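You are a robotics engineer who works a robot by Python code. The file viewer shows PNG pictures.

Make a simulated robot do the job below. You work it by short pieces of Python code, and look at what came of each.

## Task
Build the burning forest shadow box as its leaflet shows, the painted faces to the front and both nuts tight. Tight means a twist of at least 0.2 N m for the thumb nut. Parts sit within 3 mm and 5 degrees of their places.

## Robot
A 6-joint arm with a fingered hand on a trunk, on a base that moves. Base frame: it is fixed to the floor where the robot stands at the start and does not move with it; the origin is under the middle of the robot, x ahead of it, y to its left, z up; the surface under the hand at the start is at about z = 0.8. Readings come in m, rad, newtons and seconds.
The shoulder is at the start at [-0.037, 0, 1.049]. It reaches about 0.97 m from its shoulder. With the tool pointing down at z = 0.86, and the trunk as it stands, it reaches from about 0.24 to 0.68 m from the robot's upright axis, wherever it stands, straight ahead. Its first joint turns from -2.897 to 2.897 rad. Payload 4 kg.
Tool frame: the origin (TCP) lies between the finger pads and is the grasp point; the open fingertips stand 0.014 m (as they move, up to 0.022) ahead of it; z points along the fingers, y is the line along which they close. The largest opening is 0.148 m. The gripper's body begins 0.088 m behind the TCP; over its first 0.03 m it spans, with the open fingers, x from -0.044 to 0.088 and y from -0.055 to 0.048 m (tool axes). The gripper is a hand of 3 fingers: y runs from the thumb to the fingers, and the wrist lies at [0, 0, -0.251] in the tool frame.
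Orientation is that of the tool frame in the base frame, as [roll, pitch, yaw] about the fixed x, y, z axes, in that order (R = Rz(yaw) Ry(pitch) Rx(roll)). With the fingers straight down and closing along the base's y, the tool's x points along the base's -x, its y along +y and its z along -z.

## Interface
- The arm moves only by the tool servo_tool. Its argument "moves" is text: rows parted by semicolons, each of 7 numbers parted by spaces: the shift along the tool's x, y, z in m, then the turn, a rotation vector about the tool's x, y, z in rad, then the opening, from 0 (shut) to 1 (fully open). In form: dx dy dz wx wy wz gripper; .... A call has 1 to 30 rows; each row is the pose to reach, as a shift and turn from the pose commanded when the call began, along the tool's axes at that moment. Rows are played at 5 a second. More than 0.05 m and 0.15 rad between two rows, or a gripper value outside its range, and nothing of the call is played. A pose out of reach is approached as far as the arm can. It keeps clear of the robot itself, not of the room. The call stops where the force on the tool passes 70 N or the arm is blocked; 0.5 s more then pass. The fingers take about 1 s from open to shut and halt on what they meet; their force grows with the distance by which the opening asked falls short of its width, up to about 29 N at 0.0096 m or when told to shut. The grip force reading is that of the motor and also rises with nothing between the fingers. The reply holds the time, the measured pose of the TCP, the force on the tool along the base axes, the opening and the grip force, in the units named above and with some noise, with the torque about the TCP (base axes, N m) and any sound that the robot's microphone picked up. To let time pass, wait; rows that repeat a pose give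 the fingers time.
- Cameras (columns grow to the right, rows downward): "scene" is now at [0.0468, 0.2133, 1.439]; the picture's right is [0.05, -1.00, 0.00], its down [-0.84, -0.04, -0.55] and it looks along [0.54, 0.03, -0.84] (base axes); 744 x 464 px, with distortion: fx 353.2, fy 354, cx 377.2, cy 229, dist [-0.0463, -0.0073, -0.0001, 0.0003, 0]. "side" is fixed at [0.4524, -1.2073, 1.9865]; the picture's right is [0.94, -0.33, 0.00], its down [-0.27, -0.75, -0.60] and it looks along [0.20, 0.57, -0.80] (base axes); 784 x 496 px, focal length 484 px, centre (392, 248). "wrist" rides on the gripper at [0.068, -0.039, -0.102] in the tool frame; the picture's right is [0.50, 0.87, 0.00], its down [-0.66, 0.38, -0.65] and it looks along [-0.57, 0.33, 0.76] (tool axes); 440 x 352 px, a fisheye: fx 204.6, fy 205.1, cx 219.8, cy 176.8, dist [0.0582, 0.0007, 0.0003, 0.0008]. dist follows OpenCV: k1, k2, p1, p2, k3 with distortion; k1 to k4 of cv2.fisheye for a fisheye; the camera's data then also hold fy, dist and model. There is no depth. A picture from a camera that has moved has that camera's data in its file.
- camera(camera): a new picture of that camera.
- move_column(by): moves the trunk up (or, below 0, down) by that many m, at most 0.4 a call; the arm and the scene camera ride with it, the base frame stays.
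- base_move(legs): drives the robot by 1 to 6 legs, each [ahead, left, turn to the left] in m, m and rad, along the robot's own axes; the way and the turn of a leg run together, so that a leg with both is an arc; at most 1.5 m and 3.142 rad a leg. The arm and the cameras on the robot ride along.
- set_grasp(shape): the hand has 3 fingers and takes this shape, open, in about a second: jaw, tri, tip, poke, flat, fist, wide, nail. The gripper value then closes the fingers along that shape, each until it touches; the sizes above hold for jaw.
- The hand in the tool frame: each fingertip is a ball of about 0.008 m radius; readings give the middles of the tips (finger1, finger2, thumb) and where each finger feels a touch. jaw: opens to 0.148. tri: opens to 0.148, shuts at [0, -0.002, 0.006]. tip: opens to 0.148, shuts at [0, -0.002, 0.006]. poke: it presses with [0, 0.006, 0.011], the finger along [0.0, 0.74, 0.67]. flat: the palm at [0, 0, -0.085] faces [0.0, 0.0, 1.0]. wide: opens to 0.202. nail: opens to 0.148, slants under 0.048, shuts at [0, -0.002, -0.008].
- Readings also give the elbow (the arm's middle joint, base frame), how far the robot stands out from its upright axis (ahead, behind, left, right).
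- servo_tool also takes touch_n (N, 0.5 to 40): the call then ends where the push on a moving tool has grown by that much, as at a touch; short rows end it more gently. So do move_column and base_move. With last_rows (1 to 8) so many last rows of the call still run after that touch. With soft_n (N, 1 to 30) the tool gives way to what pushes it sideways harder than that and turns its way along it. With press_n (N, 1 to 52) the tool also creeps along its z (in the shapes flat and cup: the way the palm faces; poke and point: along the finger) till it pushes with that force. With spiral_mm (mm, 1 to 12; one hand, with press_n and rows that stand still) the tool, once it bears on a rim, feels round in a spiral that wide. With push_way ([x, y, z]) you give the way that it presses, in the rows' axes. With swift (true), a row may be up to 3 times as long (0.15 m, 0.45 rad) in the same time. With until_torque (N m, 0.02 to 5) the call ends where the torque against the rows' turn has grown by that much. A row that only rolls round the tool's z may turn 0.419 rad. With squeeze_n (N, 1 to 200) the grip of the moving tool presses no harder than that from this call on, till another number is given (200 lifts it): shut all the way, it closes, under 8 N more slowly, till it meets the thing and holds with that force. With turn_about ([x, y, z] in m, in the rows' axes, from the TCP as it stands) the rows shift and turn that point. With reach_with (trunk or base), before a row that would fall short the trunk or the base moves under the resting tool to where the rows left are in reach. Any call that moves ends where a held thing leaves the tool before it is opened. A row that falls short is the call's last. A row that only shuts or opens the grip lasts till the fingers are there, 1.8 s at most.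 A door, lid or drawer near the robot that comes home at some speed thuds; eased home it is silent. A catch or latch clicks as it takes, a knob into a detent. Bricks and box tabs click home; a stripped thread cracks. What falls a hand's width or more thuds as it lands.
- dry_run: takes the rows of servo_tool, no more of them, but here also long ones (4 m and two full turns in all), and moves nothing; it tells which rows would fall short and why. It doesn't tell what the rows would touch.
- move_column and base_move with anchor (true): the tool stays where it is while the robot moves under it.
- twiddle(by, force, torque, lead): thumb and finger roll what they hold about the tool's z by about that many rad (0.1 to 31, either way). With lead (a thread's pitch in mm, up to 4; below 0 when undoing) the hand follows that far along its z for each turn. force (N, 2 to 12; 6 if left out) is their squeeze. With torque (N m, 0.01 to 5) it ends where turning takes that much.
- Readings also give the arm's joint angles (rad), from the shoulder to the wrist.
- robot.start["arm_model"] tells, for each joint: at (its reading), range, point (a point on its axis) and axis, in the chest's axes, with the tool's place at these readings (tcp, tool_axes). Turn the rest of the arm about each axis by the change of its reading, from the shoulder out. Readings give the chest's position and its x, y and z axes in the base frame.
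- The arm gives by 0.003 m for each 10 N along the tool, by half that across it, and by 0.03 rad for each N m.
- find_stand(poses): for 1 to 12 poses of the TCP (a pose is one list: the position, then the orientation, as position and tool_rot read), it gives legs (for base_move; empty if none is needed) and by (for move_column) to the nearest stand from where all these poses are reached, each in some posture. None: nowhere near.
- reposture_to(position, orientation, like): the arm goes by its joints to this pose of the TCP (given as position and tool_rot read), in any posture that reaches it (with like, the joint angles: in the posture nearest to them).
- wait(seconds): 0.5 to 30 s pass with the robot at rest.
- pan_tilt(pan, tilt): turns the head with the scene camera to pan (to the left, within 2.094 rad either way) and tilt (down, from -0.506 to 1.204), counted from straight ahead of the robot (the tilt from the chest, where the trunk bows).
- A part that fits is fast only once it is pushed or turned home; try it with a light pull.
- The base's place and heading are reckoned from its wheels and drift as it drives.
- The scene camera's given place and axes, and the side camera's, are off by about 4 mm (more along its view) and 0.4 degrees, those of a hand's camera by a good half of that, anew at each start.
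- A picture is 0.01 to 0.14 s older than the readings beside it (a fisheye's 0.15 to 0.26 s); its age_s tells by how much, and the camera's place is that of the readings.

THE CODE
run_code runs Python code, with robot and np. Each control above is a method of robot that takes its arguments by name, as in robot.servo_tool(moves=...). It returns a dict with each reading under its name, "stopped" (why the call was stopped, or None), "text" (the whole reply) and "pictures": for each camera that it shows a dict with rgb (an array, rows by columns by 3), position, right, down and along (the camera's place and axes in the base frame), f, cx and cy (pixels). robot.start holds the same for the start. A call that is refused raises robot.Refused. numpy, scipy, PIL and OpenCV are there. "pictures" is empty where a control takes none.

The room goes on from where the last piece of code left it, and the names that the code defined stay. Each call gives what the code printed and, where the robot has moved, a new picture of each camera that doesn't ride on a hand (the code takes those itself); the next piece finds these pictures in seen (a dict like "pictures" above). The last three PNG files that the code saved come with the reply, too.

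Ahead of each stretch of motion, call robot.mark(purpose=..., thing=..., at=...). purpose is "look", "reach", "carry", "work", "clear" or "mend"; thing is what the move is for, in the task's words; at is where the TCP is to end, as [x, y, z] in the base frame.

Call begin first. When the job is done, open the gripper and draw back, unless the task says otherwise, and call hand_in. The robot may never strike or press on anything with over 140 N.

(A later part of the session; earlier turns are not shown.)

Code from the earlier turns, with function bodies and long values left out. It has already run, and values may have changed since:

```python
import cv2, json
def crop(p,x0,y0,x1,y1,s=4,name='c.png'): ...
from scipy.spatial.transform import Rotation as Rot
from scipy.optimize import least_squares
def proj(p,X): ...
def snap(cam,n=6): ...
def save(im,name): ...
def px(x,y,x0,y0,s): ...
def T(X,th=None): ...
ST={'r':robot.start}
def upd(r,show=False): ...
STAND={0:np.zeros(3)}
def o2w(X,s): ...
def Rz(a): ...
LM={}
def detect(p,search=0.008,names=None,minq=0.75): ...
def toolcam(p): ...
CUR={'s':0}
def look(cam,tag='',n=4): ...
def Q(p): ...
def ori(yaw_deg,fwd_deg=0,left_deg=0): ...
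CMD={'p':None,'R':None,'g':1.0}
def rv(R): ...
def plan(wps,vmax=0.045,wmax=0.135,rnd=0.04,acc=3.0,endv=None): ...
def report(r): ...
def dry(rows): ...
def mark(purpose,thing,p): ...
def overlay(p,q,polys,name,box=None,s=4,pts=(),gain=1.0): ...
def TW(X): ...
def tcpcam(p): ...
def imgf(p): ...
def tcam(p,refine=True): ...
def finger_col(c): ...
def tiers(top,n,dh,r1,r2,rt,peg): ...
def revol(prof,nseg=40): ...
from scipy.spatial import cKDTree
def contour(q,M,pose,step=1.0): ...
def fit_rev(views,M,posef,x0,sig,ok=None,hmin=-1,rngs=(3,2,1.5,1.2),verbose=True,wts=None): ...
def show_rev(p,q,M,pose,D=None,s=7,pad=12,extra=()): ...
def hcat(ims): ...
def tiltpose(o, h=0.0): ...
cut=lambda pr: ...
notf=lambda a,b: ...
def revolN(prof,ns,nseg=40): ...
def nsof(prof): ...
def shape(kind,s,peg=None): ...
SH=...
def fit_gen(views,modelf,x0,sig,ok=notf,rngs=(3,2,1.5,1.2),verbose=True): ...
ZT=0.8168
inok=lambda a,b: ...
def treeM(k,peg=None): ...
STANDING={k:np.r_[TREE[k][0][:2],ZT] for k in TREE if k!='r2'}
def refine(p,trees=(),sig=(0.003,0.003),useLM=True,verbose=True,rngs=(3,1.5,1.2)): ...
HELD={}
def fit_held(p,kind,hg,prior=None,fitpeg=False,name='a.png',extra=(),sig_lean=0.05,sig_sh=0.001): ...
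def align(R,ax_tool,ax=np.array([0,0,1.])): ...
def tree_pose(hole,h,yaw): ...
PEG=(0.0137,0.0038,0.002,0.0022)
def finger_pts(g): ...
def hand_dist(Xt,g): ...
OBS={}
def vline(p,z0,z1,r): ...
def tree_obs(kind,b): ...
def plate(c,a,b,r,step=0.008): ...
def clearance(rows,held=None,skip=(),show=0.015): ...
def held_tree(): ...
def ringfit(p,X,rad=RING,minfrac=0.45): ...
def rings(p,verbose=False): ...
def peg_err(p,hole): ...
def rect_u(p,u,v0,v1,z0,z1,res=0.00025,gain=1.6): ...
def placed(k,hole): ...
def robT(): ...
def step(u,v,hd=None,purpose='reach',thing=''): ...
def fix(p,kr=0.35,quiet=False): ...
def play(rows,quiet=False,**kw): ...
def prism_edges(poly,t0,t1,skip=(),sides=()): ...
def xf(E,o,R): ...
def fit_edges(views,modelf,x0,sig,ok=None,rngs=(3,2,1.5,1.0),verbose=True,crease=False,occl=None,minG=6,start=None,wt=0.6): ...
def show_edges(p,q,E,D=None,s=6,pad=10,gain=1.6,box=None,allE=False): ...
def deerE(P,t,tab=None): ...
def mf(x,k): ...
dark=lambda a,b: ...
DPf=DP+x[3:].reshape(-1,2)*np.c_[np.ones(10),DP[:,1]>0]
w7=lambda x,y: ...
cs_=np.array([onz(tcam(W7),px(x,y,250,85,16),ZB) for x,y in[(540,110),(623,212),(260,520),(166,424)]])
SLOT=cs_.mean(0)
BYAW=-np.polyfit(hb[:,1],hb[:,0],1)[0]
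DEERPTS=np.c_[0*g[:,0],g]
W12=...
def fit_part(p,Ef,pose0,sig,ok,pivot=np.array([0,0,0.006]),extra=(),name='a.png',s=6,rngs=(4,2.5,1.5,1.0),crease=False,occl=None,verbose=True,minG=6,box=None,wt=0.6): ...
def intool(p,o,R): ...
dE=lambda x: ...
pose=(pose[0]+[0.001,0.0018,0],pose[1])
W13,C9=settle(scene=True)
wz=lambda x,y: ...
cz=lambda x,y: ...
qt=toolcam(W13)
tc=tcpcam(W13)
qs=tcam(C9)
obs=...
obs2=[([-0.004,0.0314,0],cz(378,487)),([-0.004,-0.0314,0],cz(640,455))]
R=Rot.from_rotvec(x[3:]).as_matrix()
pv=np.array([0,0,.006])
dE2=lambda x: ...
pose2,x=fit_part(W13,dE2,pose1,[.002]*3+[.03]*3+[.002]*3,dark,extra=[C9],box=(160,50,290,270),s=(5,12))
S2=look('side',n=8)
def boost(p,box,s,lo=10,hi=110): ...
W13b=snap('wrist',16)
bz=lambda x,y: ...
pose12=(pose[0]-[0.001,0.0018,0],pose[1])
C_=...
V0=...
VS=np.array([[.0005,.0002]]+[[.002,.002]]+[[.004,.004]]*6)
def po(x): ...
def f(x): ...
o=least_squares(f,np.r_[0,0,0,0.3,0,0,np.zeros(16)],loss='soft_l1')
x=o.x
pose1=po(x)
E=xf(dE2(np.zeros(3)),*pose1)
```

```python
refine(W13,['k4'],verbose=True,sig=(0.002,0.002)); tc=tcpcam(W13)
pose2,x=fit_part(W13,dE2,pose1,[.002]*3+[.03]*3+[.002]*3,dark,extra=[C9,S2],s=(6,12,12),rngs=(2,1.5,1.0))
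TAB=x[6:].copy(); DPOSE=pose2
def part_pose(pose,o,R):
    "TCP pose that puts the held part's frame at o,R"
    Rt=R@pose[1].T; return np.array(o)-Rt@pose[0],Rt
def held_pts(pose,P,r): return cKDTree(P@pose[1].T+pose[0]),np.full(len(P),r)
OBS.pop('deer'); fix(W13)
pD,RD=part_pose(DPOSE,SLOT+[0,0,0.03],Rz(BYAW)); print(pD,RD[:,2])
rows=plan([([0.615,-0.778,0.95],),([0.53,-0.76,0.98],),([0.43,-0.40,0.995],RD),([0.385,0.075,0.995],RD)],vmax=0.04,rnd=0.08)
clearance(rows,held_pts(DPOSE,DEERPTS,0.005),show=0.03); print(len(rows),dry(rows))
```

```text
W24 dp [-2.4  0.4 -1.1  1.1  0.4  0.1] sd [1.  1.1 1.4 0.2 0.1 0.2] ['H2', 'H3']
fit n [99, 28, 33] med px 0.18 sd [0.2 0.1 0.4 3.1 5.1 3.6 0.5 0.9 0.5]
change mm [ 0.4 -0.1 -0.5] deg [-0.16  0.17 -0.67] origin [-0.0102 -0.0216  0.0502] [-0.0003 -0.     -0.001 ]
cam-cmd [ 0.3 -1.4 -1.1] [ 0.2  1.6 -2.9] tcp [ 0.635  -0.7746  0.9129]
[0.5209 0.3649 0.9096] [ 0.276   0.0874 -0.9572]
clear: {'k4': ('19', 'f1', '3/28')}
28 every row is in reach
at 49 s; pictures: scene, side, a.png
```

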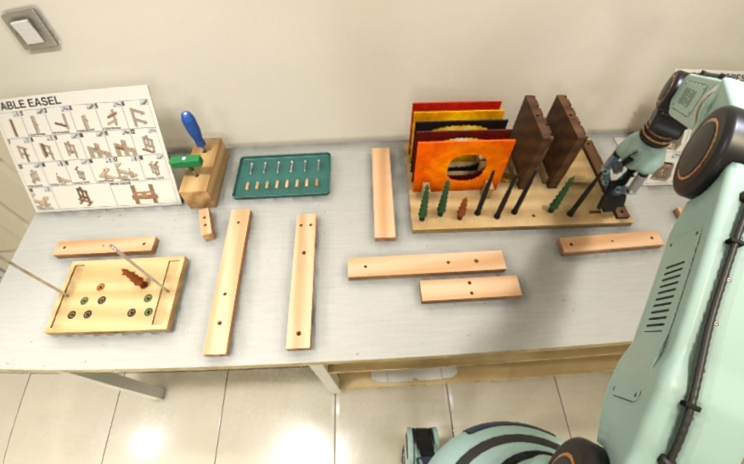

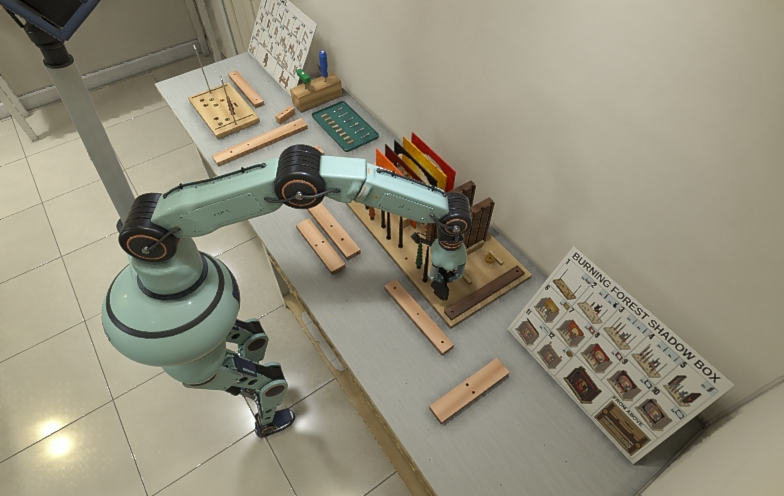

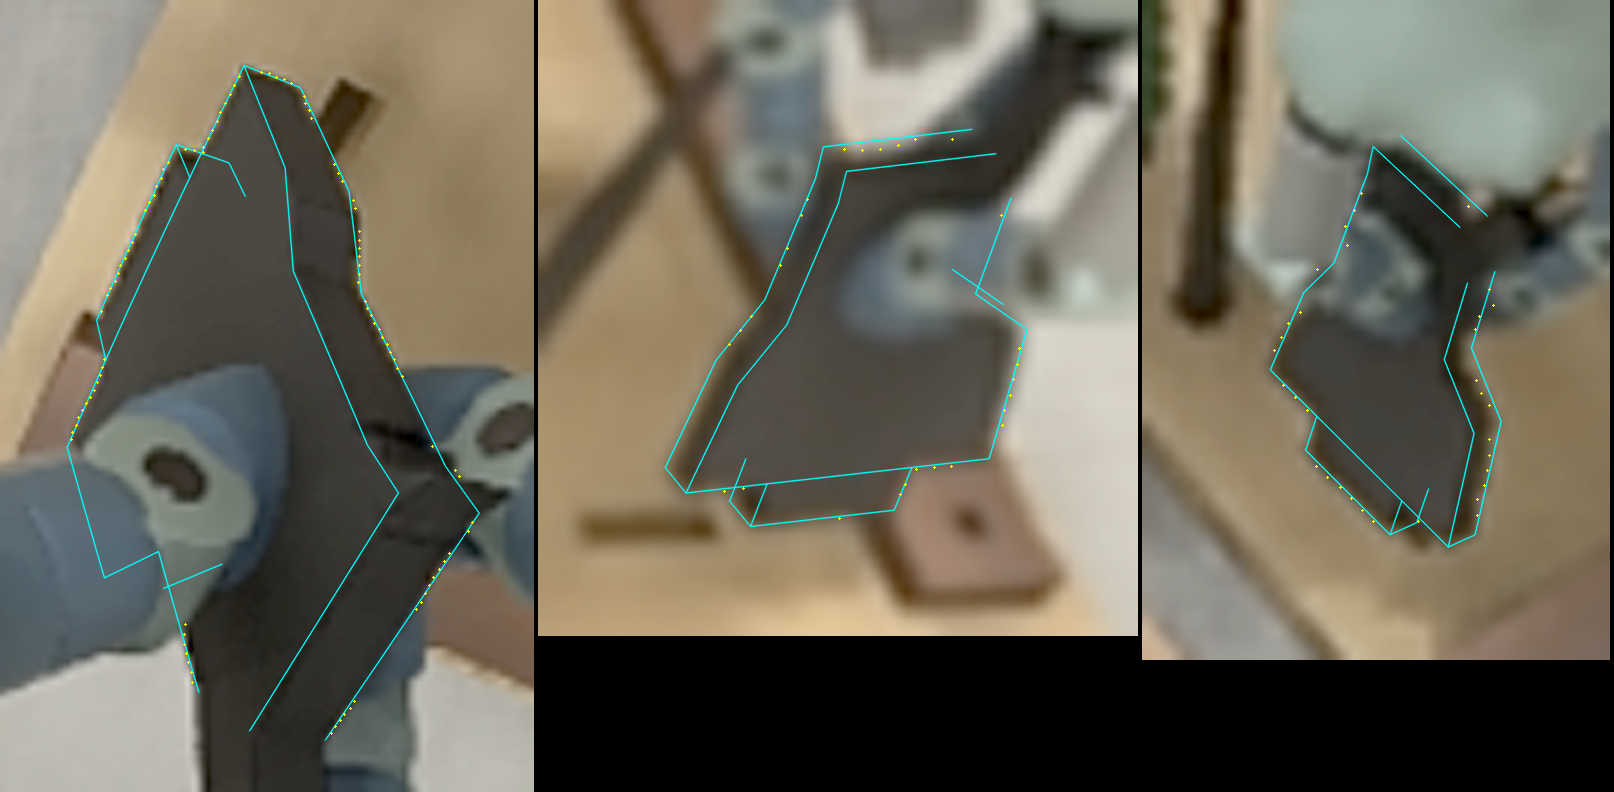

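```python
mark('carry','deer',rows[-1][0]); r=play(rows)
C10=step(0.08,-0.125,None,'carry','deer')
W14=look('wrist'); detect(W14,0.006); rings(W14); refine(W14)
dEt=lambda x:dE2(TAB)
pose3,x=fit_part(W14,dEt,DPOSE,[.002]*3+[.03]*3,dark,extra=[C10],s=(6,10),rngs=(4,2,1.5,1.0))
overlay(W14,Q(W14),[],'b.png',None,2,[l['X'] for l in LM.values()],1.2);
```

```text
t55.4 meas [0.3822 0.0745 0.9944] d-cmd(mm) [-2.8 -0.5 -0.6] rot(mrad) [-3. -1. -1.] F [-0.2  0.9  0.6] M [ 0.03 -0.04  0.  ] open 0.004 gf 12.5 
    touch: [-, [-0.0282, 0.012, -0.0511], -]
    joints allow a turn about the tool's z of: [1.571, -4.363]
drive [-0.027  0.286] 0.0 stopped None [0.1071, -0.0894, 0.184] clock 58.6
stand 3 [ 0.0021 -0.0047  0.0046] n 6 med 0.07 max 0.13 robot uv [ 0.0798 -0.1198] hd -0.0884
t59.1 meas [0.3794 0.3681 0.994 ] d-cmd(mm) [-2.  -1.4 -1. ] rot(mrad) [0. 0. 0.] F [-0.5  1.2  0. ] M [-0.03 -0.03 -0.02] open 0.004 gf 12.3 
    mean force: [-0.21, 0.14, 0.11]
    touch: [-, [-0.0271, 0.0116, -0.0512], -]
W28 dp [ 0.4 -3.5  2.  -1.1  1.6 -1.8] sd [1.7 1.5 1.3 0.5 0.5 0.7] ['A1', 'A2', 'A3', 'D1', 'E3', 'K1', 'K2', 'oL', 'gL', 'kM', 'kL1', 'kL2']
fit n [78, 0] med px 0.14 sd [0.3 0.2 0.5 3.  5.  4.4]
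change mm [ 0.3  0.2 -0.8] deg [-0.18 -0.63 -1.04] origin [-0.0108 -0.0211  0.0494] []
at 59 s; pictures: scene, side, a.png, b.png
```

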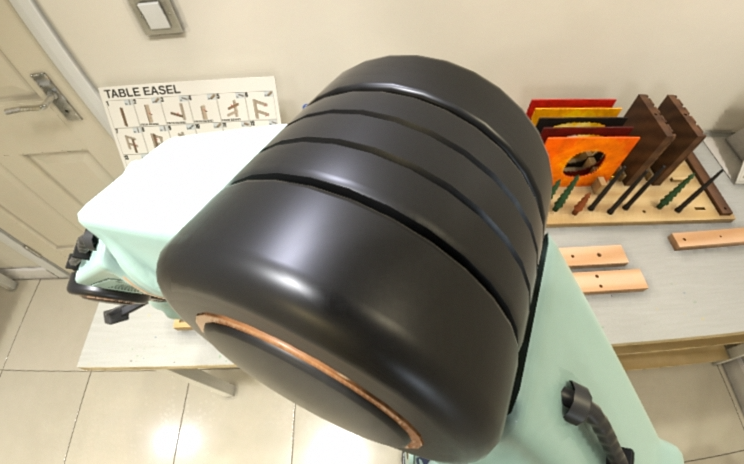

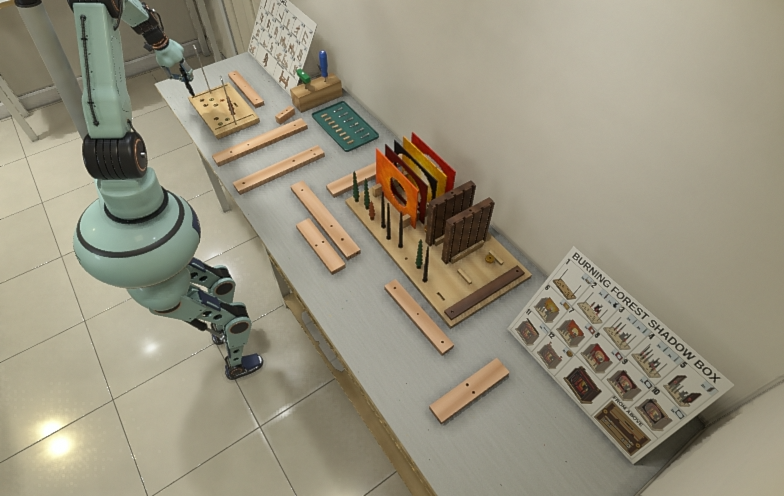

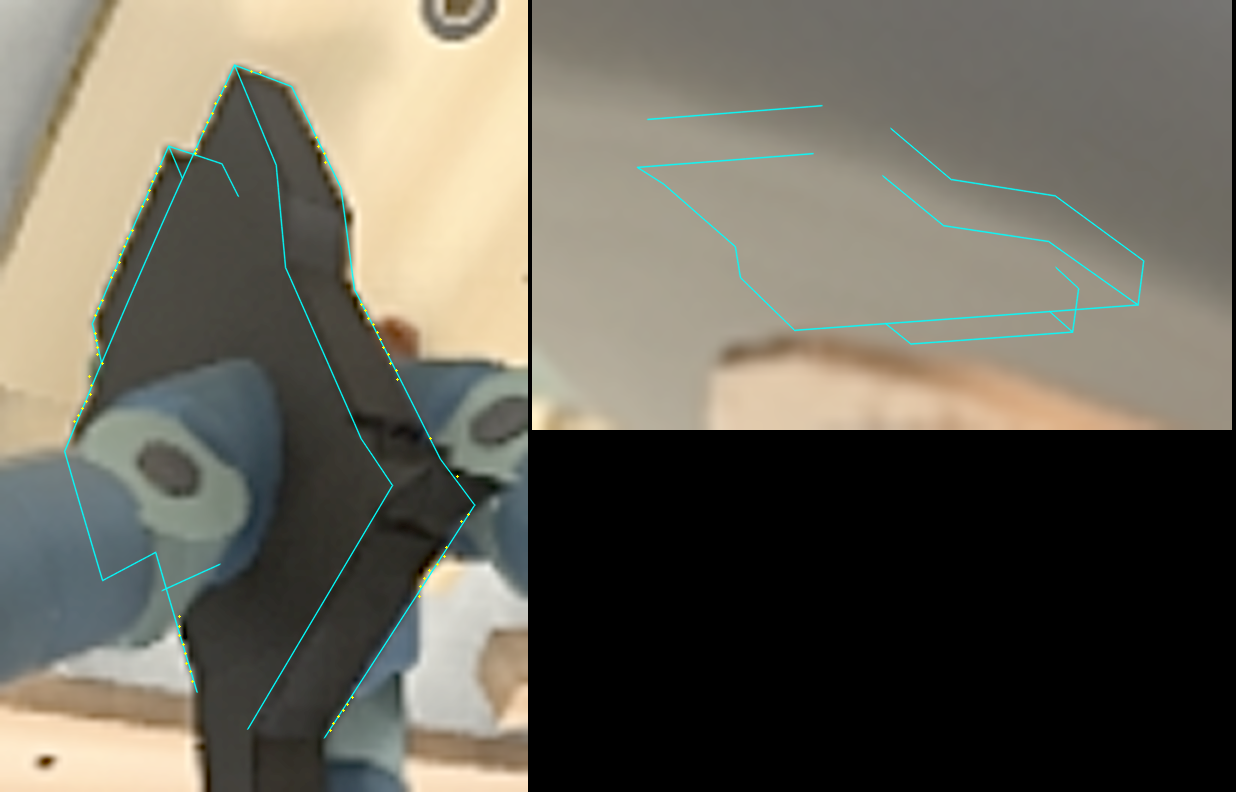

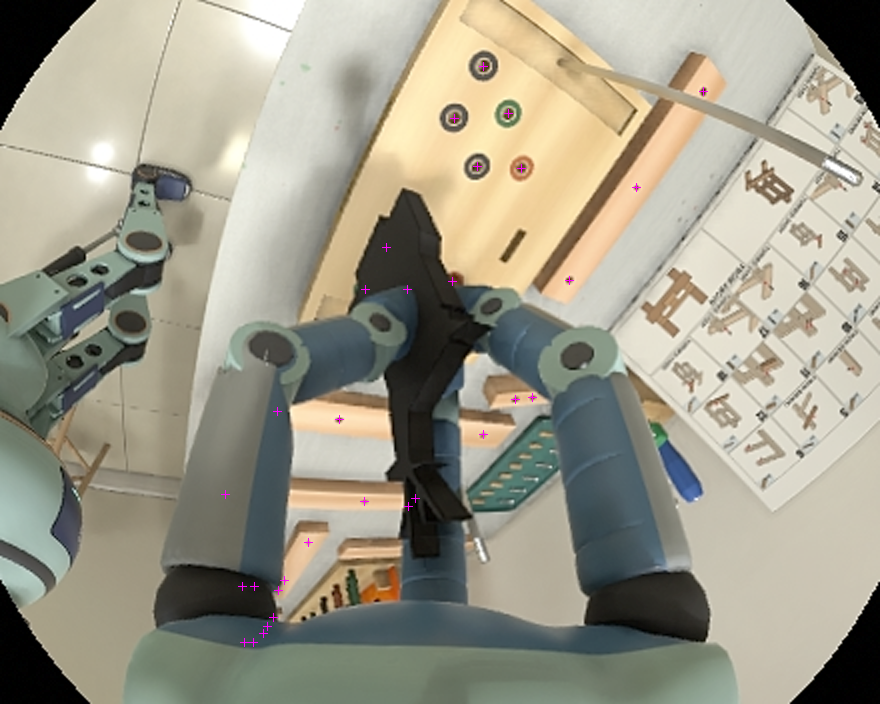

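```python
def shoulder():
    r=ST['r']; return T(o2w(np.array(r['chest position'])+0.03*np.array(r['chest axes'][0]),STAND[CUR['s']]))
def reach(rows):
    d=[np.linalg.norm(p-R[:,2]*0.2507-shoulder()) for p,R,g in rows]; print('reach %.3f..%.3f rows %d'%(min(d),max(d),len(rows))); return max(d)<0.717
def wlook(trees=(),scene=False,wait=True):
    if wait: upd(robot.wait(seconds=0.5))
    p=look('wrist'); detect(p,0.005); rings(p); refine(p,trees,verbose=False)
    if not scene: return p
    c=look('scene'); detect(c,0.005)
    if len(c['obs'])>3: refine(c,verbose=False)
    return p,c
def part_err(p,pose,o,R):
    a,Rt=tcpcam(p); e=a+Rt@pose[0]-o; w=rv(Rt@pose[1]@R.T); print('part - target mm',(e*1000).round(2),'deg',np.degrees(w).round(2)); return e,w
DPOSE=pose3; fix(W14)
pD,RD=part_pose(DPOSE,SLOT+[0,0,0.022],Rz(BYAW))
rows=plan([(pD+[-0.01,0.004,0.075],RD),(pD,RD)],vmax=0.03,rnd=0.05)
if reach(rows) and clearance(rows,held_pts(DPOSE,DEERPTS,0.005),show=0.03)>0.004:
    mark('carry','deer',pD); r=play(rows)
    W15,C11=wlook(scene=True); print(list(W15['obs']))
    DPOSE,x=fit_part(W15,dEt,DPOSE,[.001]*3+[.015]*3,dark,name=None,rngs=(2,1.5,1.0)); part_err(W15,DPOSE,SLOT,Rz(BYAW))
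    slotE=np.array([cs_[[0,1,2,3,0]]])
    overlay(W15,tcam(W15),list(slotE)+[e[:2] for e in xf(xf(dEt(0),*DPOSE),*tcpcam(W15))],'a.png',(150,50,270,170),8,[],1.4)
```

```text
cam-cmd [-1.5  0.4 -3.2] [-1.1 -2.6  3.2] tcp [0.3799 0.3699 0.9918]
reach 0.538..0.602 rows 10
clear: {'oR': ('22', 'held', '7/10')}
t61.5 meas [0.521  0.363  0.9025] d-cmd(mm) [ 0.1 -1.6  1.7] rot(mrad) [-1. -2.  5.] F [-0.7  0.5 -0.3] M [ 0.03  0.01 -0.02] open 0.004 gf 12.3 
    touch: [-, [-0.0275, 0.0119, -0.0524], -]
    joints allow a turn about the tool's z of: [1.745, -4.189]
['A2', 'D2', 'E1', 'E2', 'E4', 'K2', 'oL', 'kM', 'gR', 'kL2', 'kR', 'gF']
fit n [77] med px 0.16 sd [0.3 0.2 0.5 2.8 4.5 4.8]
change mm [-0.  -0.   0.1] deg [-0.08 -0.09 -0.08] origin [-0.0109 -0.0211  0.0495] []
part - target mm [ 1.62  0.6  20.44] deg [-0.1  -0.31  0.48]
at 62 s; pictures: scene, side, a.png
```

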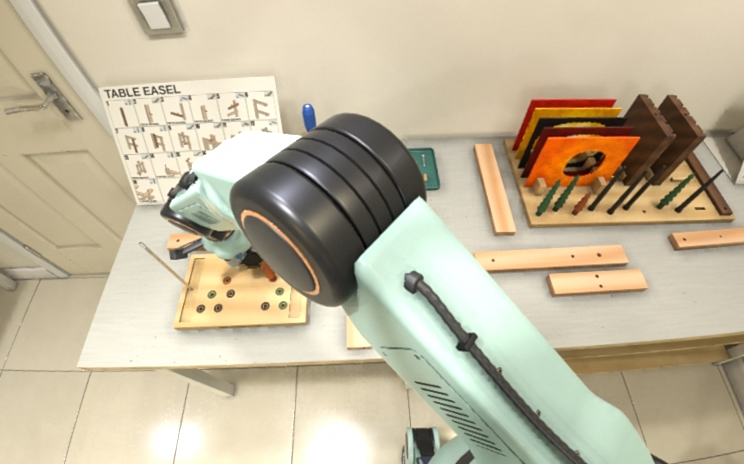

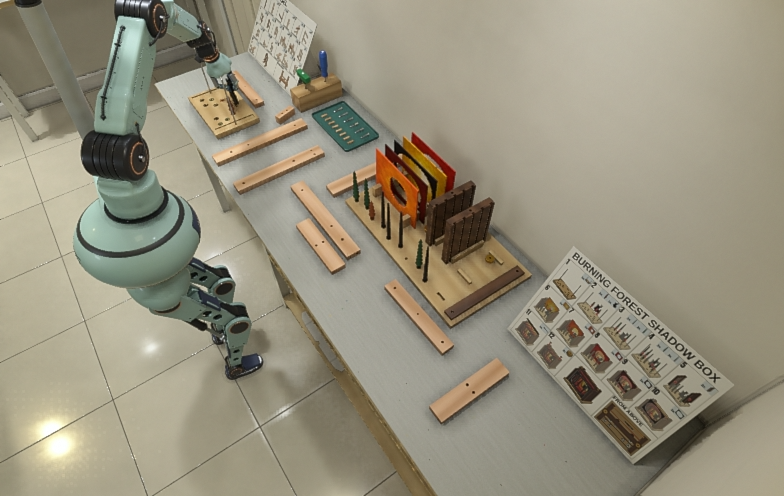

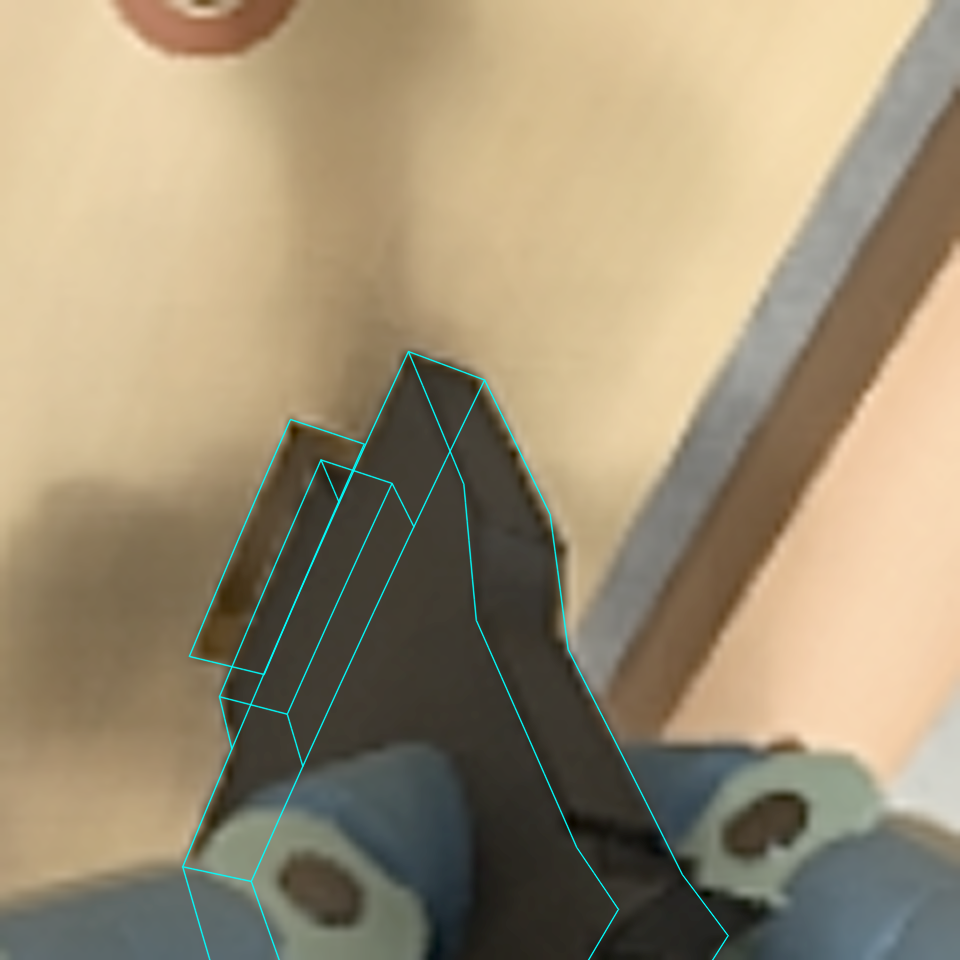

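```python
def nudge(p,pose,o,R,rot=True):
    "commanded pose that brings the held part to o,R, judged from wrist view p"
    a,Rt=tcpcam(p); dR=R@(Rt@pose[1]).T if rot is True else (Rz(rv(R@(Rt@pose[1]).T)[2]) if rot=='yaw' else np.eye(3))
    return CMD['p']+(np.array(o)-dR@Rt@pose[0]-a),dR@CMD['R']
S_=SLOT+[0,0.0003,0]; fix(W15)
p1,R1=nudge(W15,DPOSE,S_+[0,0,0.0145],Rz(BYAW),'yaw')
mark('work','deer',p1-[0,0,0.0145]); r=play([((p1+CMD['p'])/2,R1,0),(p1,R1,0)])
W16=wlook(); DPOSE,x=fit_part(W16,dEt,DPOSE,[.001]*3+[.015]*3,dark,name=None,rngs=(1.5,1.0)); e,w=part_err(W16,DPOSE,S_,Rz(BYAW)); fix(W16)
p1,R1=nudge(W16,DPOSE,S_+[0,0,0.0135],Rz(BYAW),False)
r=play([(p1,R1,0)]+[(p1-[0,0,d],R1,0) for d in np.linspace(0,0.0145,8)[1:]],touch_n=4)
W17=wlook(); report(ST['r']); pose4,x=fit_part(W17,dEt,DPOSE,[.002]*3+[.03]*3,dark,name=None); e,w=part_err(W17,pose4,S_,Rz(BYAW))
overlay(W17,tcam(W17),list(slotE),'a.png',(150,50,270,170),8,[],1.4);
```

```text
cam-cmd [ 1.3  0.8 -1.5] [ 0.2 -4.   7.6] tcp [0.5222 0.3654 0.8993]
t62.7 meas [0.519  0.3616 0.8972] d-cmd(mm) [-1.7 -3.4  3.8] rot(mrad) [ 2. -3. -6.] F [ 0.4 -0.3 -0.3] M [0.08 0.01 0.02] open 0.004 gf 12.6 
    touch: [-, [-0.0274, 0.012, -0.0517], -]
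    joints allow a turn about the tool's z of: [1.745, -4.189]
fit n [76] med px 0.19 sd [0.3 0.2 0.5 2.8 4.3 4.5]
change mm [ 0.  -0.1  0.1] deg [ 0.1   0.17 -0.11] origin [-0.0108 -0.0212  0.0496] []
part - target mm [-0.13 -0.44 16.53] deg [ 0.03 -0.17 -0.17]
cam-cmd [ 0.1 -0.6  2.1] [ 0.1 -1.6 -0.9] tcp [0.5207 0.3644 0.8955]
t65.1 meas [0.5186 0.3639 0.8804] d-cmd(mm) [-2.2 -0.9  2.4] rot(mrad) [ 4. -2. -4.] F [0.2 0.8 1.9] M [-0.    0.02  0.  ] open 0.0041 gf 13.1 
    touch: [-, [-0.027, 0.0121, -0.0518], -]
    joints allow a turn about the tool's z of: [1.745, -4.189]
t65.6 meas [0.5182 0.3639 0.8802] d-cmd(mm) [-2.7 -0.9  2.2] rot(mrad) [ 2. -0. -3.] F [0.  0.5 2.9] M [ 0.01  0.05 -0.01] open 0.0039 gf 18.0 
    mean force: [-0.24, -0.68, 2.42]
    touch: [-, [-0.027, 0.0121, -0.0512], -]
fit n [91] med px 0.18 sd [0.4 0.2 0.6 3.3 5.9 4.7]
change mm [ 0.1  0.5 -0.5] deg [-0.75  0.44 -0.4 ] origin [-0.0105 -0.02    0.0494] []
part - target mm [-0.28  0.81  0.4 ] deg [ 0.32 -1.    0.26]
at 66 s; pictures: scene, side, a.png
```

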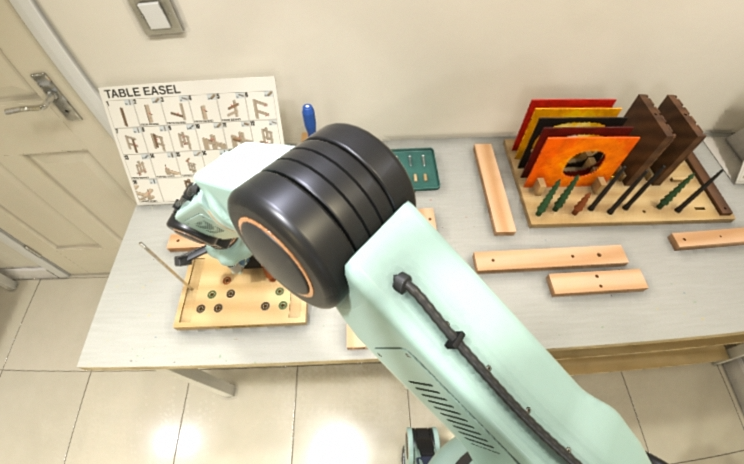

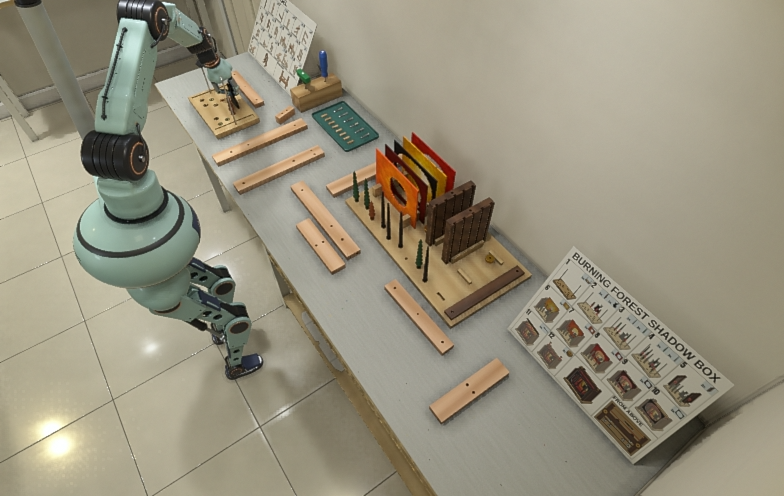

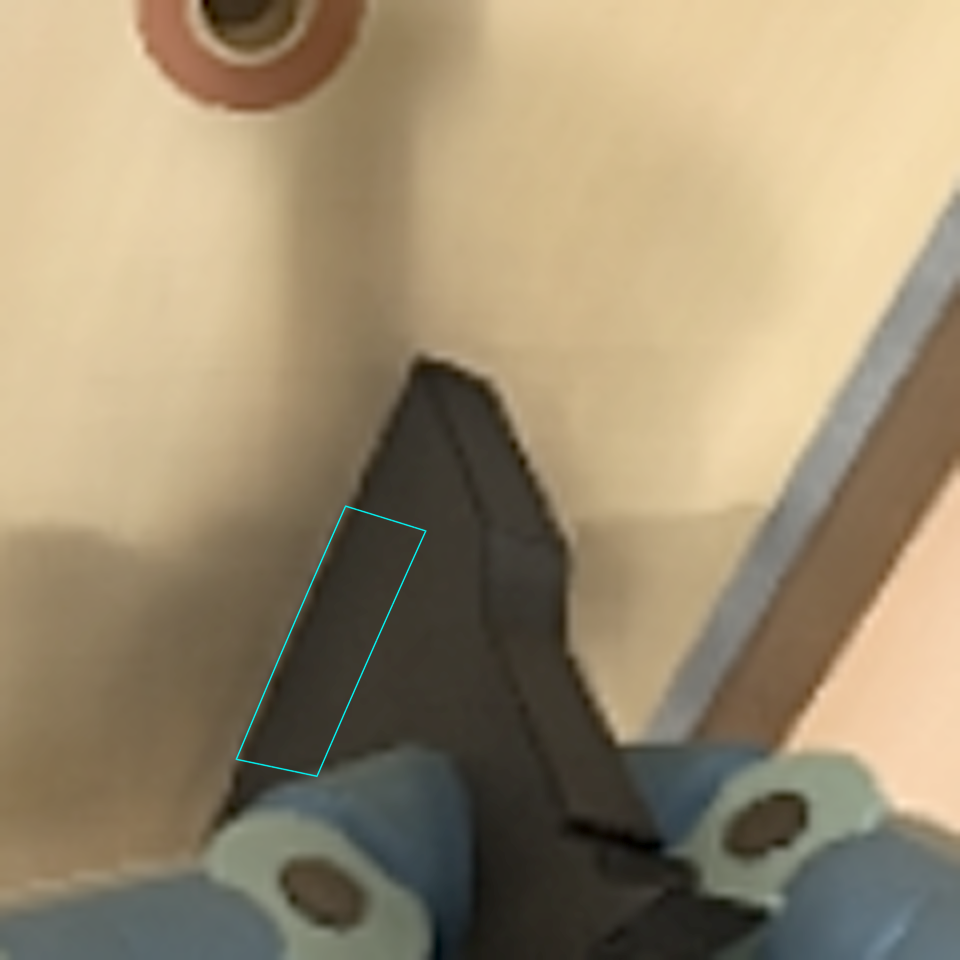

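```python
fix(W17); p0=CMD['p'].copy(); R1=CMD['R']; CMD['p']=p0-[0,0,0.0005]
mark('clear','deer',p0+[0,0,0.08])
r=play([(p0+[0,0,0.001],R1,0.12),(p0+[0,0,0.002],R1,0.24),(p0+[0,0,0.002],R1,0.35),(p0+[0,0,0.002],R1,0.35)])
OBS['deerB']=(DEERPTS@Rz(BYAW).T+SLOT,np.full(len(DEERPTS),0.004))
b=STANDING['r1']
wps=[(p0+[0.002,0,0.06],R1),(p0+[-0.01,0,0.10],ori(-90,10)),([0.385,0.345,1.0],ori(-80,5)),([0.365,0.12,0.99],ori(-65),0.2),([0.53,-0.41,0.95],ori(-30),0.16),([b[0],b[1],0.925],ori(-30),0.16)]
rows=plan(wps,rnd=0.08,vmax=0.048); ok=reach(rows) and clearance(rows,show=0.03)>0.003
W18=look('wrist'); overlay(W18,tcam(W18),list(slotE),'a.png',(130,50,310,290),4,[],1.4);
```

```text
cam-cmd [-1.4  0.6  0.9] [ 0.1 -1.2 -0.3] tcp [0.5195 0.3655 0.8789]
t67.6 meas [0.5184 0.3636 0.8828] d-cmd(mm) [-1.1 -1.9  1.9] rot(mrad) [ 2. -2. -3.] F [-0.2 -0.2  0.9] M [-0.01  0.    0.03] open 0.0523 gf 0.1 
    mean force: [0.03, 0.07, 0.12]
    joints allow a turn about the tool's z of: [1.745, -4.189]
reach 0.366..0.643 rows 26
clear: {'deerB': ('9', 'f2', '1/26'), 'g2': ('19', 'f1', '26/26'), 'orange': ('27', 'f2', '26/26'), 'r1': ('12', 'f2', '25/26'), 'k1': ('20', 'th', '26/26')}
at 68 s; pictures: scene, side, a.png
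```

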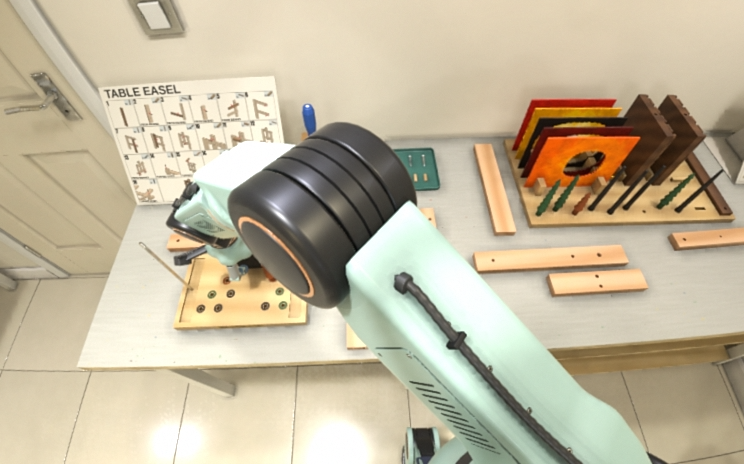

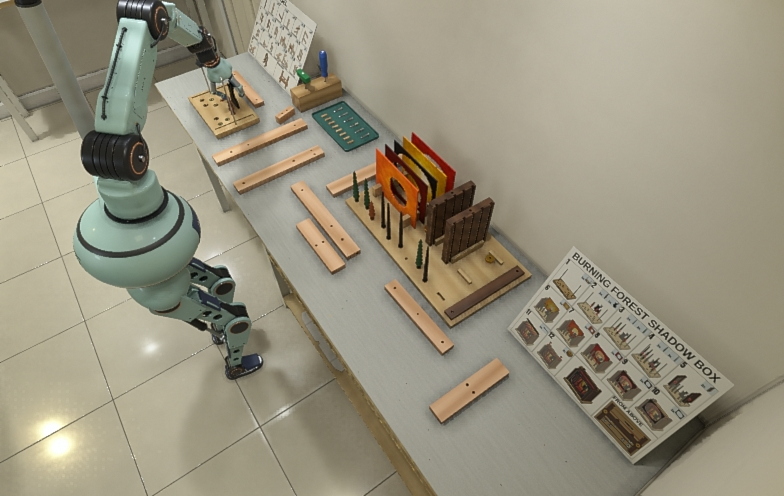

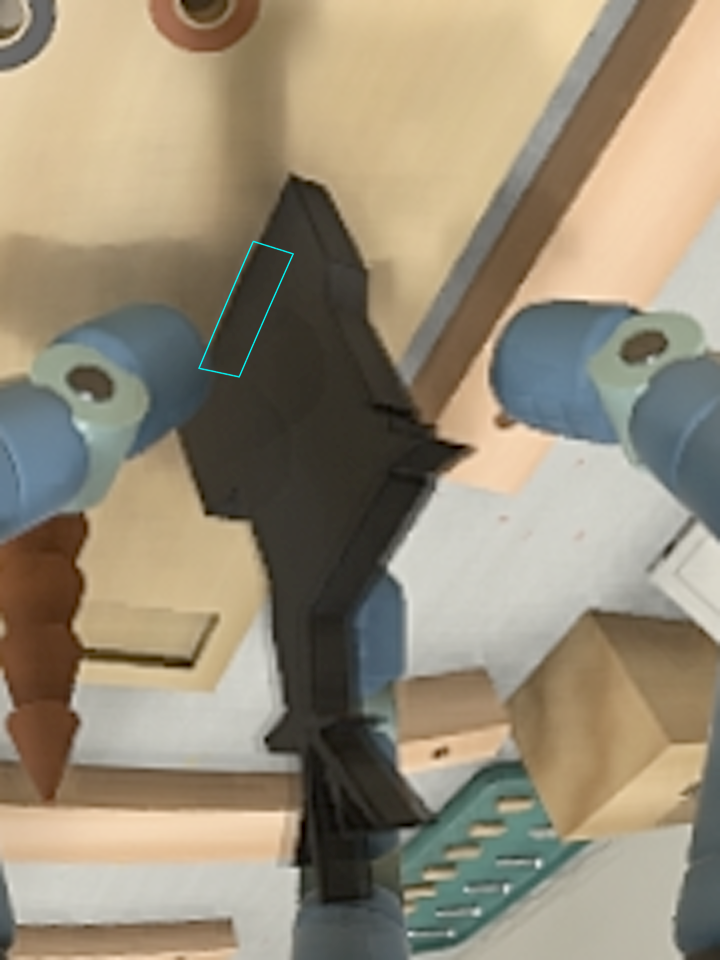

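```python
NAME={'r':'short red tree','g':'green tree','k':'black tree'}
def locate_tree(p,k):
    M=treeM(k); x,D=fit_gen([(p,tcam(p),0)],lambda x,_:M+STANDING[k]+[x[0],x[1],0],np.zeros(2),[.002,.002],inok,verbose=False)
    print(k,'offset mm',(x*1000).round(1),'n',len(D[0][1]),'med %.2f'%np.median(abs(D[0][4]))); return STANDING[k]+[x[0],x[1],0]
CEN=np.array([-0.0012,0.0007,0])
def grasp_tree(k,hg,sq=15,lift=0.03):
    near=sorted(STANDING,key=lambda n:abs(STANDING[n][1]-STANDING[k][1]))[:5]
    p=wlook(near); b=locate_tree(p,k); fix(p); R=CMD['R']; pg=b+[0,0,hg+0.006]-R@CEN
    rows=plan([(np.r_[pg[:2],CMD['p'][2]-0.008],),(pg,)],vmax=0.018,rnd=0.004); clearance(rows,skip=[k],show=0.012)
    mark('reach',NAME[k[0]],pg); play(rows,quiet=True)
    p=wlook(near); b=locate_tree(p,k); fix(p); pg=b+[0,0,hg+0.006]-R@CEN; pg[2]=CMD['p'][2] if abs(pg[2]-CMD['p'][2])<0.0015 else pg[2]
    r=play([(pg,CMD['R'],CMD['g']*0.85),(pg,CMD['R'],0.0)],squeeze_n=sq)
    OBS.pop(k); ST['gmin']=0.06; ST['hg']=pg[2]-0.006-ZT; ST['k']=k; ST['near']=[n for n in near if n!=k]
def lift_tree(h=0.03):
    k=ST['k']; mark('carry',NAME[k[0]],CMD['p']+[0,0,h]); r=play(plan([(CMD['p']+[0,0,h],)],vmax=0.012))
    p=wlook(ST['near']); fit_held(p,k[0],ST['hg']); fix(p); return p
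mark('reach','short red tree',rows[-1][0]); r=play(rows)
grasp_tree('r1',0.063); W19=lift_tree()
```

```text
t74.0 meas [ 0.6275 -0.4288  0.9301] d-cmd(mm) [-3.2 -3.1  5.1] rot(mrad) [-1.  6. -0.] F [ 0.6 -1.   0.2] M [0.03 0.01 0.01] open 0.0244 gf 0.1 
    joints allow a turn about the tool's z of: [4.538, -1.396]
r1 offset mm [-0.2 -0.4] n 106 med 0.20
cam-cmd [-3.  -2.8  1.9] [ 1.2  4.6 -0.9] tcp [ 0.6277 -0.4285  0.9269]
clear: {'k1': ('-2', 'palm', '5/5')}
r1 offset mm [-0.3 -0.3] n 159 med 0.24
cam-cmd [ 0.5  0.5 -2.9] [ 0.6  2.7 -0.8] tcp [ 0.6296 -0.4256  0.8829]
t77.5 meas [ 0.6292 -0.4271  0.8872] d-cmd(mm) [ 0.2 -1.1  1.4] rot(mrad) [0. 2. 0.] F [-0.3 -0.5 -0.4] M [-0.01  0.02 -0.02] open 0.0089 gf 15.2 
    touch: [[0.0059, 0.0041, 0.0062], [-0.0072, 0.0042, 0.0056], [-0.0002, -0.0052, 0.0059]]
    joints allow a turn about the tool's z of: [4.538, -1.396]
t79.0 meas [ 0.6277 -0.4274  0.9188] d-cmd(mm) [-1.3 -1.4  3. ] rot(mrad) [0. 2. 0.] F [ 0.3 -0.3  0.2] M [-0.01 -0.02  0.03] open 0.0101 gf 14.8 
    touch: [[0.0055, 0.004, 0.0066], [-0.0066, 0.0045, 0.0068], [-0.0001, -0.0053, 0.0059]]
    joints allow a turn about the tool's z of: [4.538, -1.396]
fit n [114] med px 0.20 sd [0.4 0.2 0.6 2.8 4.3]
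held: shift [-1.9  2.4 -1. ] lean deg [0.9  0.47] shoulder [-0.0014  0.0014  0.068 ] []
cam-cmd [ 0.7 -0.8 -0. ] [-1.2  1.4 -0.3] tcp [ 0.6297 -0.4268  0.9158]
at 79 s; pictures: scene, side, a.png
```

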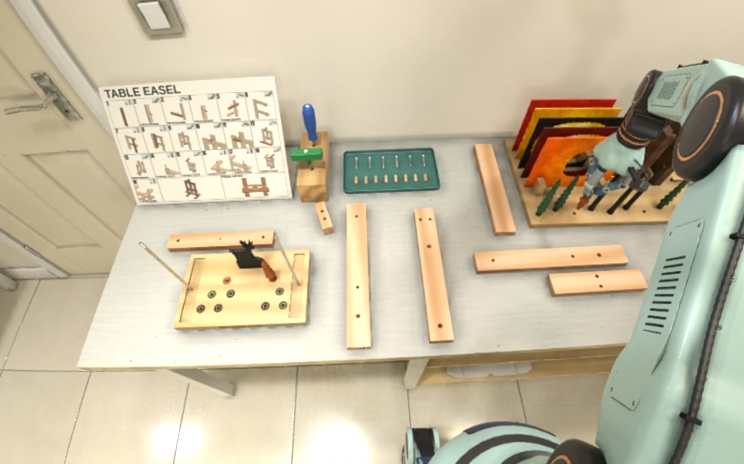

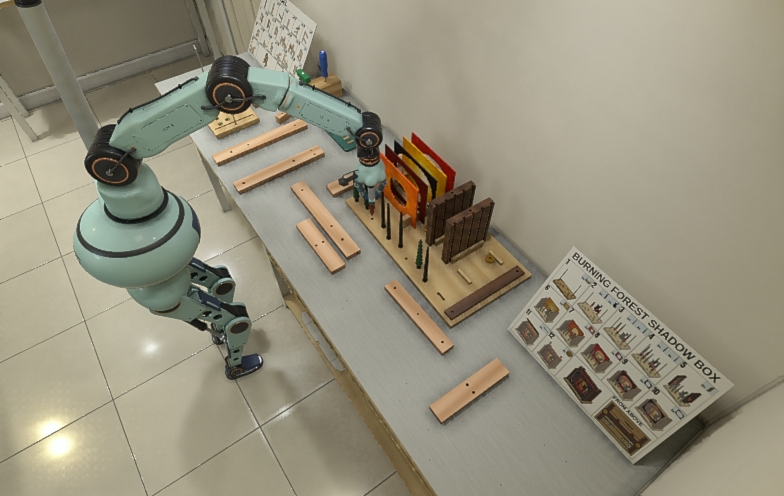

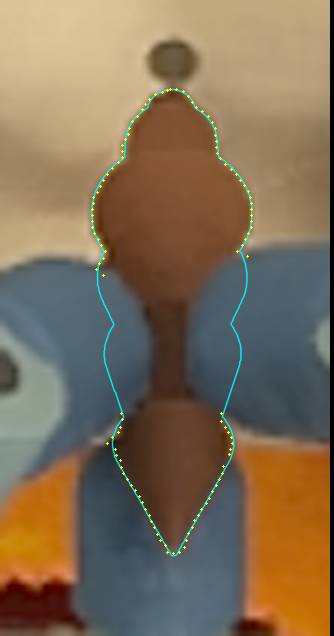

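```python
def static_clear(p,R,g,obs,skip=()):
    best=(1,'','')
    for k,(X,r) in obs.items():
        if k in skip: continue
        m=np.linalg.norm(X-p,axis=1)<0.33
        if m.any():
            for part,d in hand_dist((X[m]-p)@R,g).items():
                if (d-r[m]).min()<best[0]: best=((d-r[m]).min(),k,part)
    return best
ob=dict(OBS); HG={'r':0.063,'g':0.107,'k':0.135}
print('green tiers',shape('g',SH['g'])[2:,0].round(4)[::2])
for k,hole in[('r1','oL'),('g1','gL'),('k1','kM'),('g2','gR'),('k2','kL1'),('k3','kL2'),('k4','kR'),('g3','gF')]:
    if k in ob:
        print(k,'pick ',' '.join('%d:%.0f'%(y,1000*static_clear(STANDING[k]+[0,0,HG[k[0]]+.006],ori(y),0.16,ob,[k])[0]) for y in range(-150,61,15))); ob.pop(k)
    print(hole,'place',' '.join('%d:%.0f'%(y,1000*static_clear(T(LM[hole]['X'])+[0,0,HG[k[0]]+.006],ori(y),0.16,ob)[0]) for y in range(-150,61,15))); ob[hole]=tree_obs(k[0],T(LM[hole]['X']))
```

```text
green tiers [0.0206 0.0369 0.0532 0.0694 0.0857 0.102  0.1182]
oL place -150:20 -135:11 -120:-8 -105:-17 -90:1 -75:-1 -60:5 -45:13 -30:20 -15:27 0:18 15:7 30:1 45:-1 60:5
g1 pick  -150:18 -135:8 -120:-1 -105:-5 -90:1 -75:10 -60:20 -45:26 -30:18 -15:8 0:-1 15:-5 30:1 45:10 60:20
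gL place -150:0 -135:-1 -120:1 -105:1 -90:-5 -75:-10 -60:1 -45:1 -30:1 -15:1 0:1 15:1 30:-5 45:-10 60:1
k1 pick  -150:-0 -135:-7 -120:1 -105:11 -90:22 -75:29 -60:20 -45:10 -30:-0 -15:-7 0:1 15:11 30:22 45:29 60:20
kM place -150:15 -135:20 -120:25 -105:20 -90:15 -75:9 -60:7 -45:9 -30:15 -15:20 0:25 15:20 30:15 45:9 60:7
g2 pick  -150:15 -135:17 -120:22 -105:31 -90:39 -75:29 -60:22 -45:17 -30:15 -15:17 0:22 15:31 30:39 45:29 60:22
gR place -150:-5 -135:-5 -120:-5 -105:-9 -90:-9 -75:-5 -60:-5 -45:-5 -30:-5 -15:-5 0:-5 15:-9 30:-9 45:-5 60:-5
k2 pick  -150:21 -135:10 -120:0 -105:-5 -90:2 -75:12 -60:22 -45:30 -30:21 -15:10 0:0 15:-5 30:2 45:12 60:22
kL1 place -150:10 -135:3 -120:-6 -105:0 -90:11 -75:6 -60:3 -45:5 -30:10 -15:3 0:-6 15:0 30:11 45:6 60:3
k3 pick  -150:27 -135:22 -120:24 -105:32 -90:31 -75:21 -60:16 -45:18 -30:27 -15:22 0:24 15:32 30:31 45:21 60:16
kL2 place -150:6 -135:7 -120:4 -105:6 -90:4 -75:-6 -60:-12 -45:-4 -30:6 -15:7 0:4 15:6 30:4 45:-6 60:-12
k4 pick  -150:23 -135:20 -120:25 -105:19 -90:14 -75:11 -60:14 -45:20 -30:23 -15:20 0:25 15:19 30:14 45:11 60:14
kR place -150:19 -135:24 -120:22 -105:17 -90:11 -75:7 -60:8 -45:13 -30:19 -15:24 0:22 15:17 30:11 45:7 60:8
g3 pick  -150:13 -135:24 -120:22 -105:23 -90:31 -75:19 -60:10 -45:7 -30:13 -15:24 0:22 15:23 30:31 45:19 60:10
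gF place -150:-5 -135:-13 -120:-8 -105:-0 -90:6 -75:-4 -60:-13 -45:-5 -30:-5 -15:-13 0:-8 15:-0 30:6 45:-4 60:-13
at 79 s; pictures: none, as the robot has not moved
```

```python
def tree_err(p,hole,v=True):
    a,R=tcpcam(p); o=a+R@HELD['o']; ax=R@HELD['ax']; e=o-ax*PEG[0]-T(LM[hole]['X'])
    if v: print('  peg tip - hole mm',(e*1000).round(1),'lean',np.degrees(ax[:2]).round(1),'rings',[n for n in p['obs'] if LM[n]['grp']=='box'],'others',sum(LM[n]['grp']!='box' for n in p['obs']))
    return e
BIAS=np.array([-0.0003,-0.0002,0])
def refit(p,**kw):
    import io,contextlib
    with contextlib.redirect_stdout(io.StringIO()): return fit_held(p,HELD['kind'],HELD['hg'],HELD['x'],name=None,**kw)
def carry_tree(hole,yaw,via,h=0.026,vmax=0.048):
    pT,RT_=tree_pose(hole,h,yaw); wps=[(w[0],RT_ if (len(w)>1 and isinstance(w[1],str)) else (w[1] if len(w)>1 else None)) for w in via]+[(pT,RT_)]
    rows=plan(wps,rnd=0.08,vmax=vmax); ok=reach(rows); c=clearance(rows,held_tree(),show=0.02)
    return rows,ok and c>0.003
def insert_tree(hole):
    nm=NAME[HELD['kind']]; p=wlook(); refit(p,sig_lean=0.01,sig_sh=0.0005); e=tree_err(p,hole)-BIAS; fix(p,quiet=True)
    p1=CMD['p']-e+[0,0,0.0035]; R=CMD['R']; mark('work',nm,p1-[0,0,0.018])
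    play([((p1*[1,1,.5]+CMD['p']*[0,0,.5]),R,0),(p1,R,0)],quiet=True)
    p=wlook(); refit(p,sig_lean=0.01,sig_sh=0.0005); e=tree_err(p,hole)-BIAS; fix(p,quiet=True); R=CMD['R']
    p1=CMD['p']-e+[0,0,min(e[2],0.002)]; p2=CMD['p']-e-[0,0,PEG[0]+0.003]
    r=play([(p1,R,0)]+[(p1+(p2-p1)*f,R,0) for f in np.linspace(0,1,8)[1:]],touch_n=6)
    p=wlook(); im=refit(p); e=tree_err(p,hole); save(im,'a.png'); print('F',ST['r'].get('mean force')); return p,e
rows,ok=carry_tree('oL',-20,[([0.60,-0.425,0.945],),([0.53,-0.39,0.96],),([0.365,0.10,0.975],'T'),([0.37,0.41,0.965],)])
if ok:
    mark('carry','short red tree',rows[-1][0]); play(rows); W20,e=insert_tree('oL')
```

```text
reach 0.359..0.672 rows 25
clear: {}
t84.9 meas [0.4795 0.4144 0.9216] d-cmd(mm) [ 0.6 -0.3  3. ] rot(mrad) [-5.  2. -4.] F [1.  0.1 0.2] M [-0.02  0.02 -0.02] open 0.0085 gf 15.0 
    touch: [[0.0055, 0.0043, 0.0056], [-0.0073, 0.0059, 0.0066], [-0.0016, -0.0042, 0.0061]]
    joints allow a turn about the tool's z of: [3.142, -2.618]
  peg tip - hole mm [ 1.7  2.2 12.8] lean [-0.7 -0.3] rings ['oL', 'gL', 'kM', 'gR', 'kL1', 'kL2', 'kR', 'gF'] others 3
  peg tip - hole mm [-0.4 -1.2  3.4] lean [-0.4  0.4] rings ['oL', 'gL', 'kM', 'gR', 'kL1', 'kL2', 'kR', 'gF'] others 3
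t89.1 meas [0.4777 0.4134 0.8956] d-cmd(mm) [ 0.4 -0.4  5.9] rot(mrad) [-2. -2. -4.] F [-0.2 -0.2  0.4] M [ 0.04 -0.01  0.01] open 0.0091 gf 15.0 | STOP: stopped in row 8: the force on the tool changed by as much as was asked; the commanded pose now lies on the row's line, as far along as the tool got
    touch: [[0.0052, 0.0051, 0.0061], [-0.0067, 0.0053, 0.0056], [-0.001, -0.0034, 0.0056]]
    joints allow a turn about the tool's z of: [3.142, -2.618]
  peg tip - hole mm [ -0.4  -0.4 -13.5] lean [0.2 0.3] rings ['oL', 'gL', 'kM', 'gR', 'kL1', 'kL2', 'kR', 'gF'] others 4
F [-0.54, -0.17, 1.62]
at 90 s; pictures: scene, side, a.png
```

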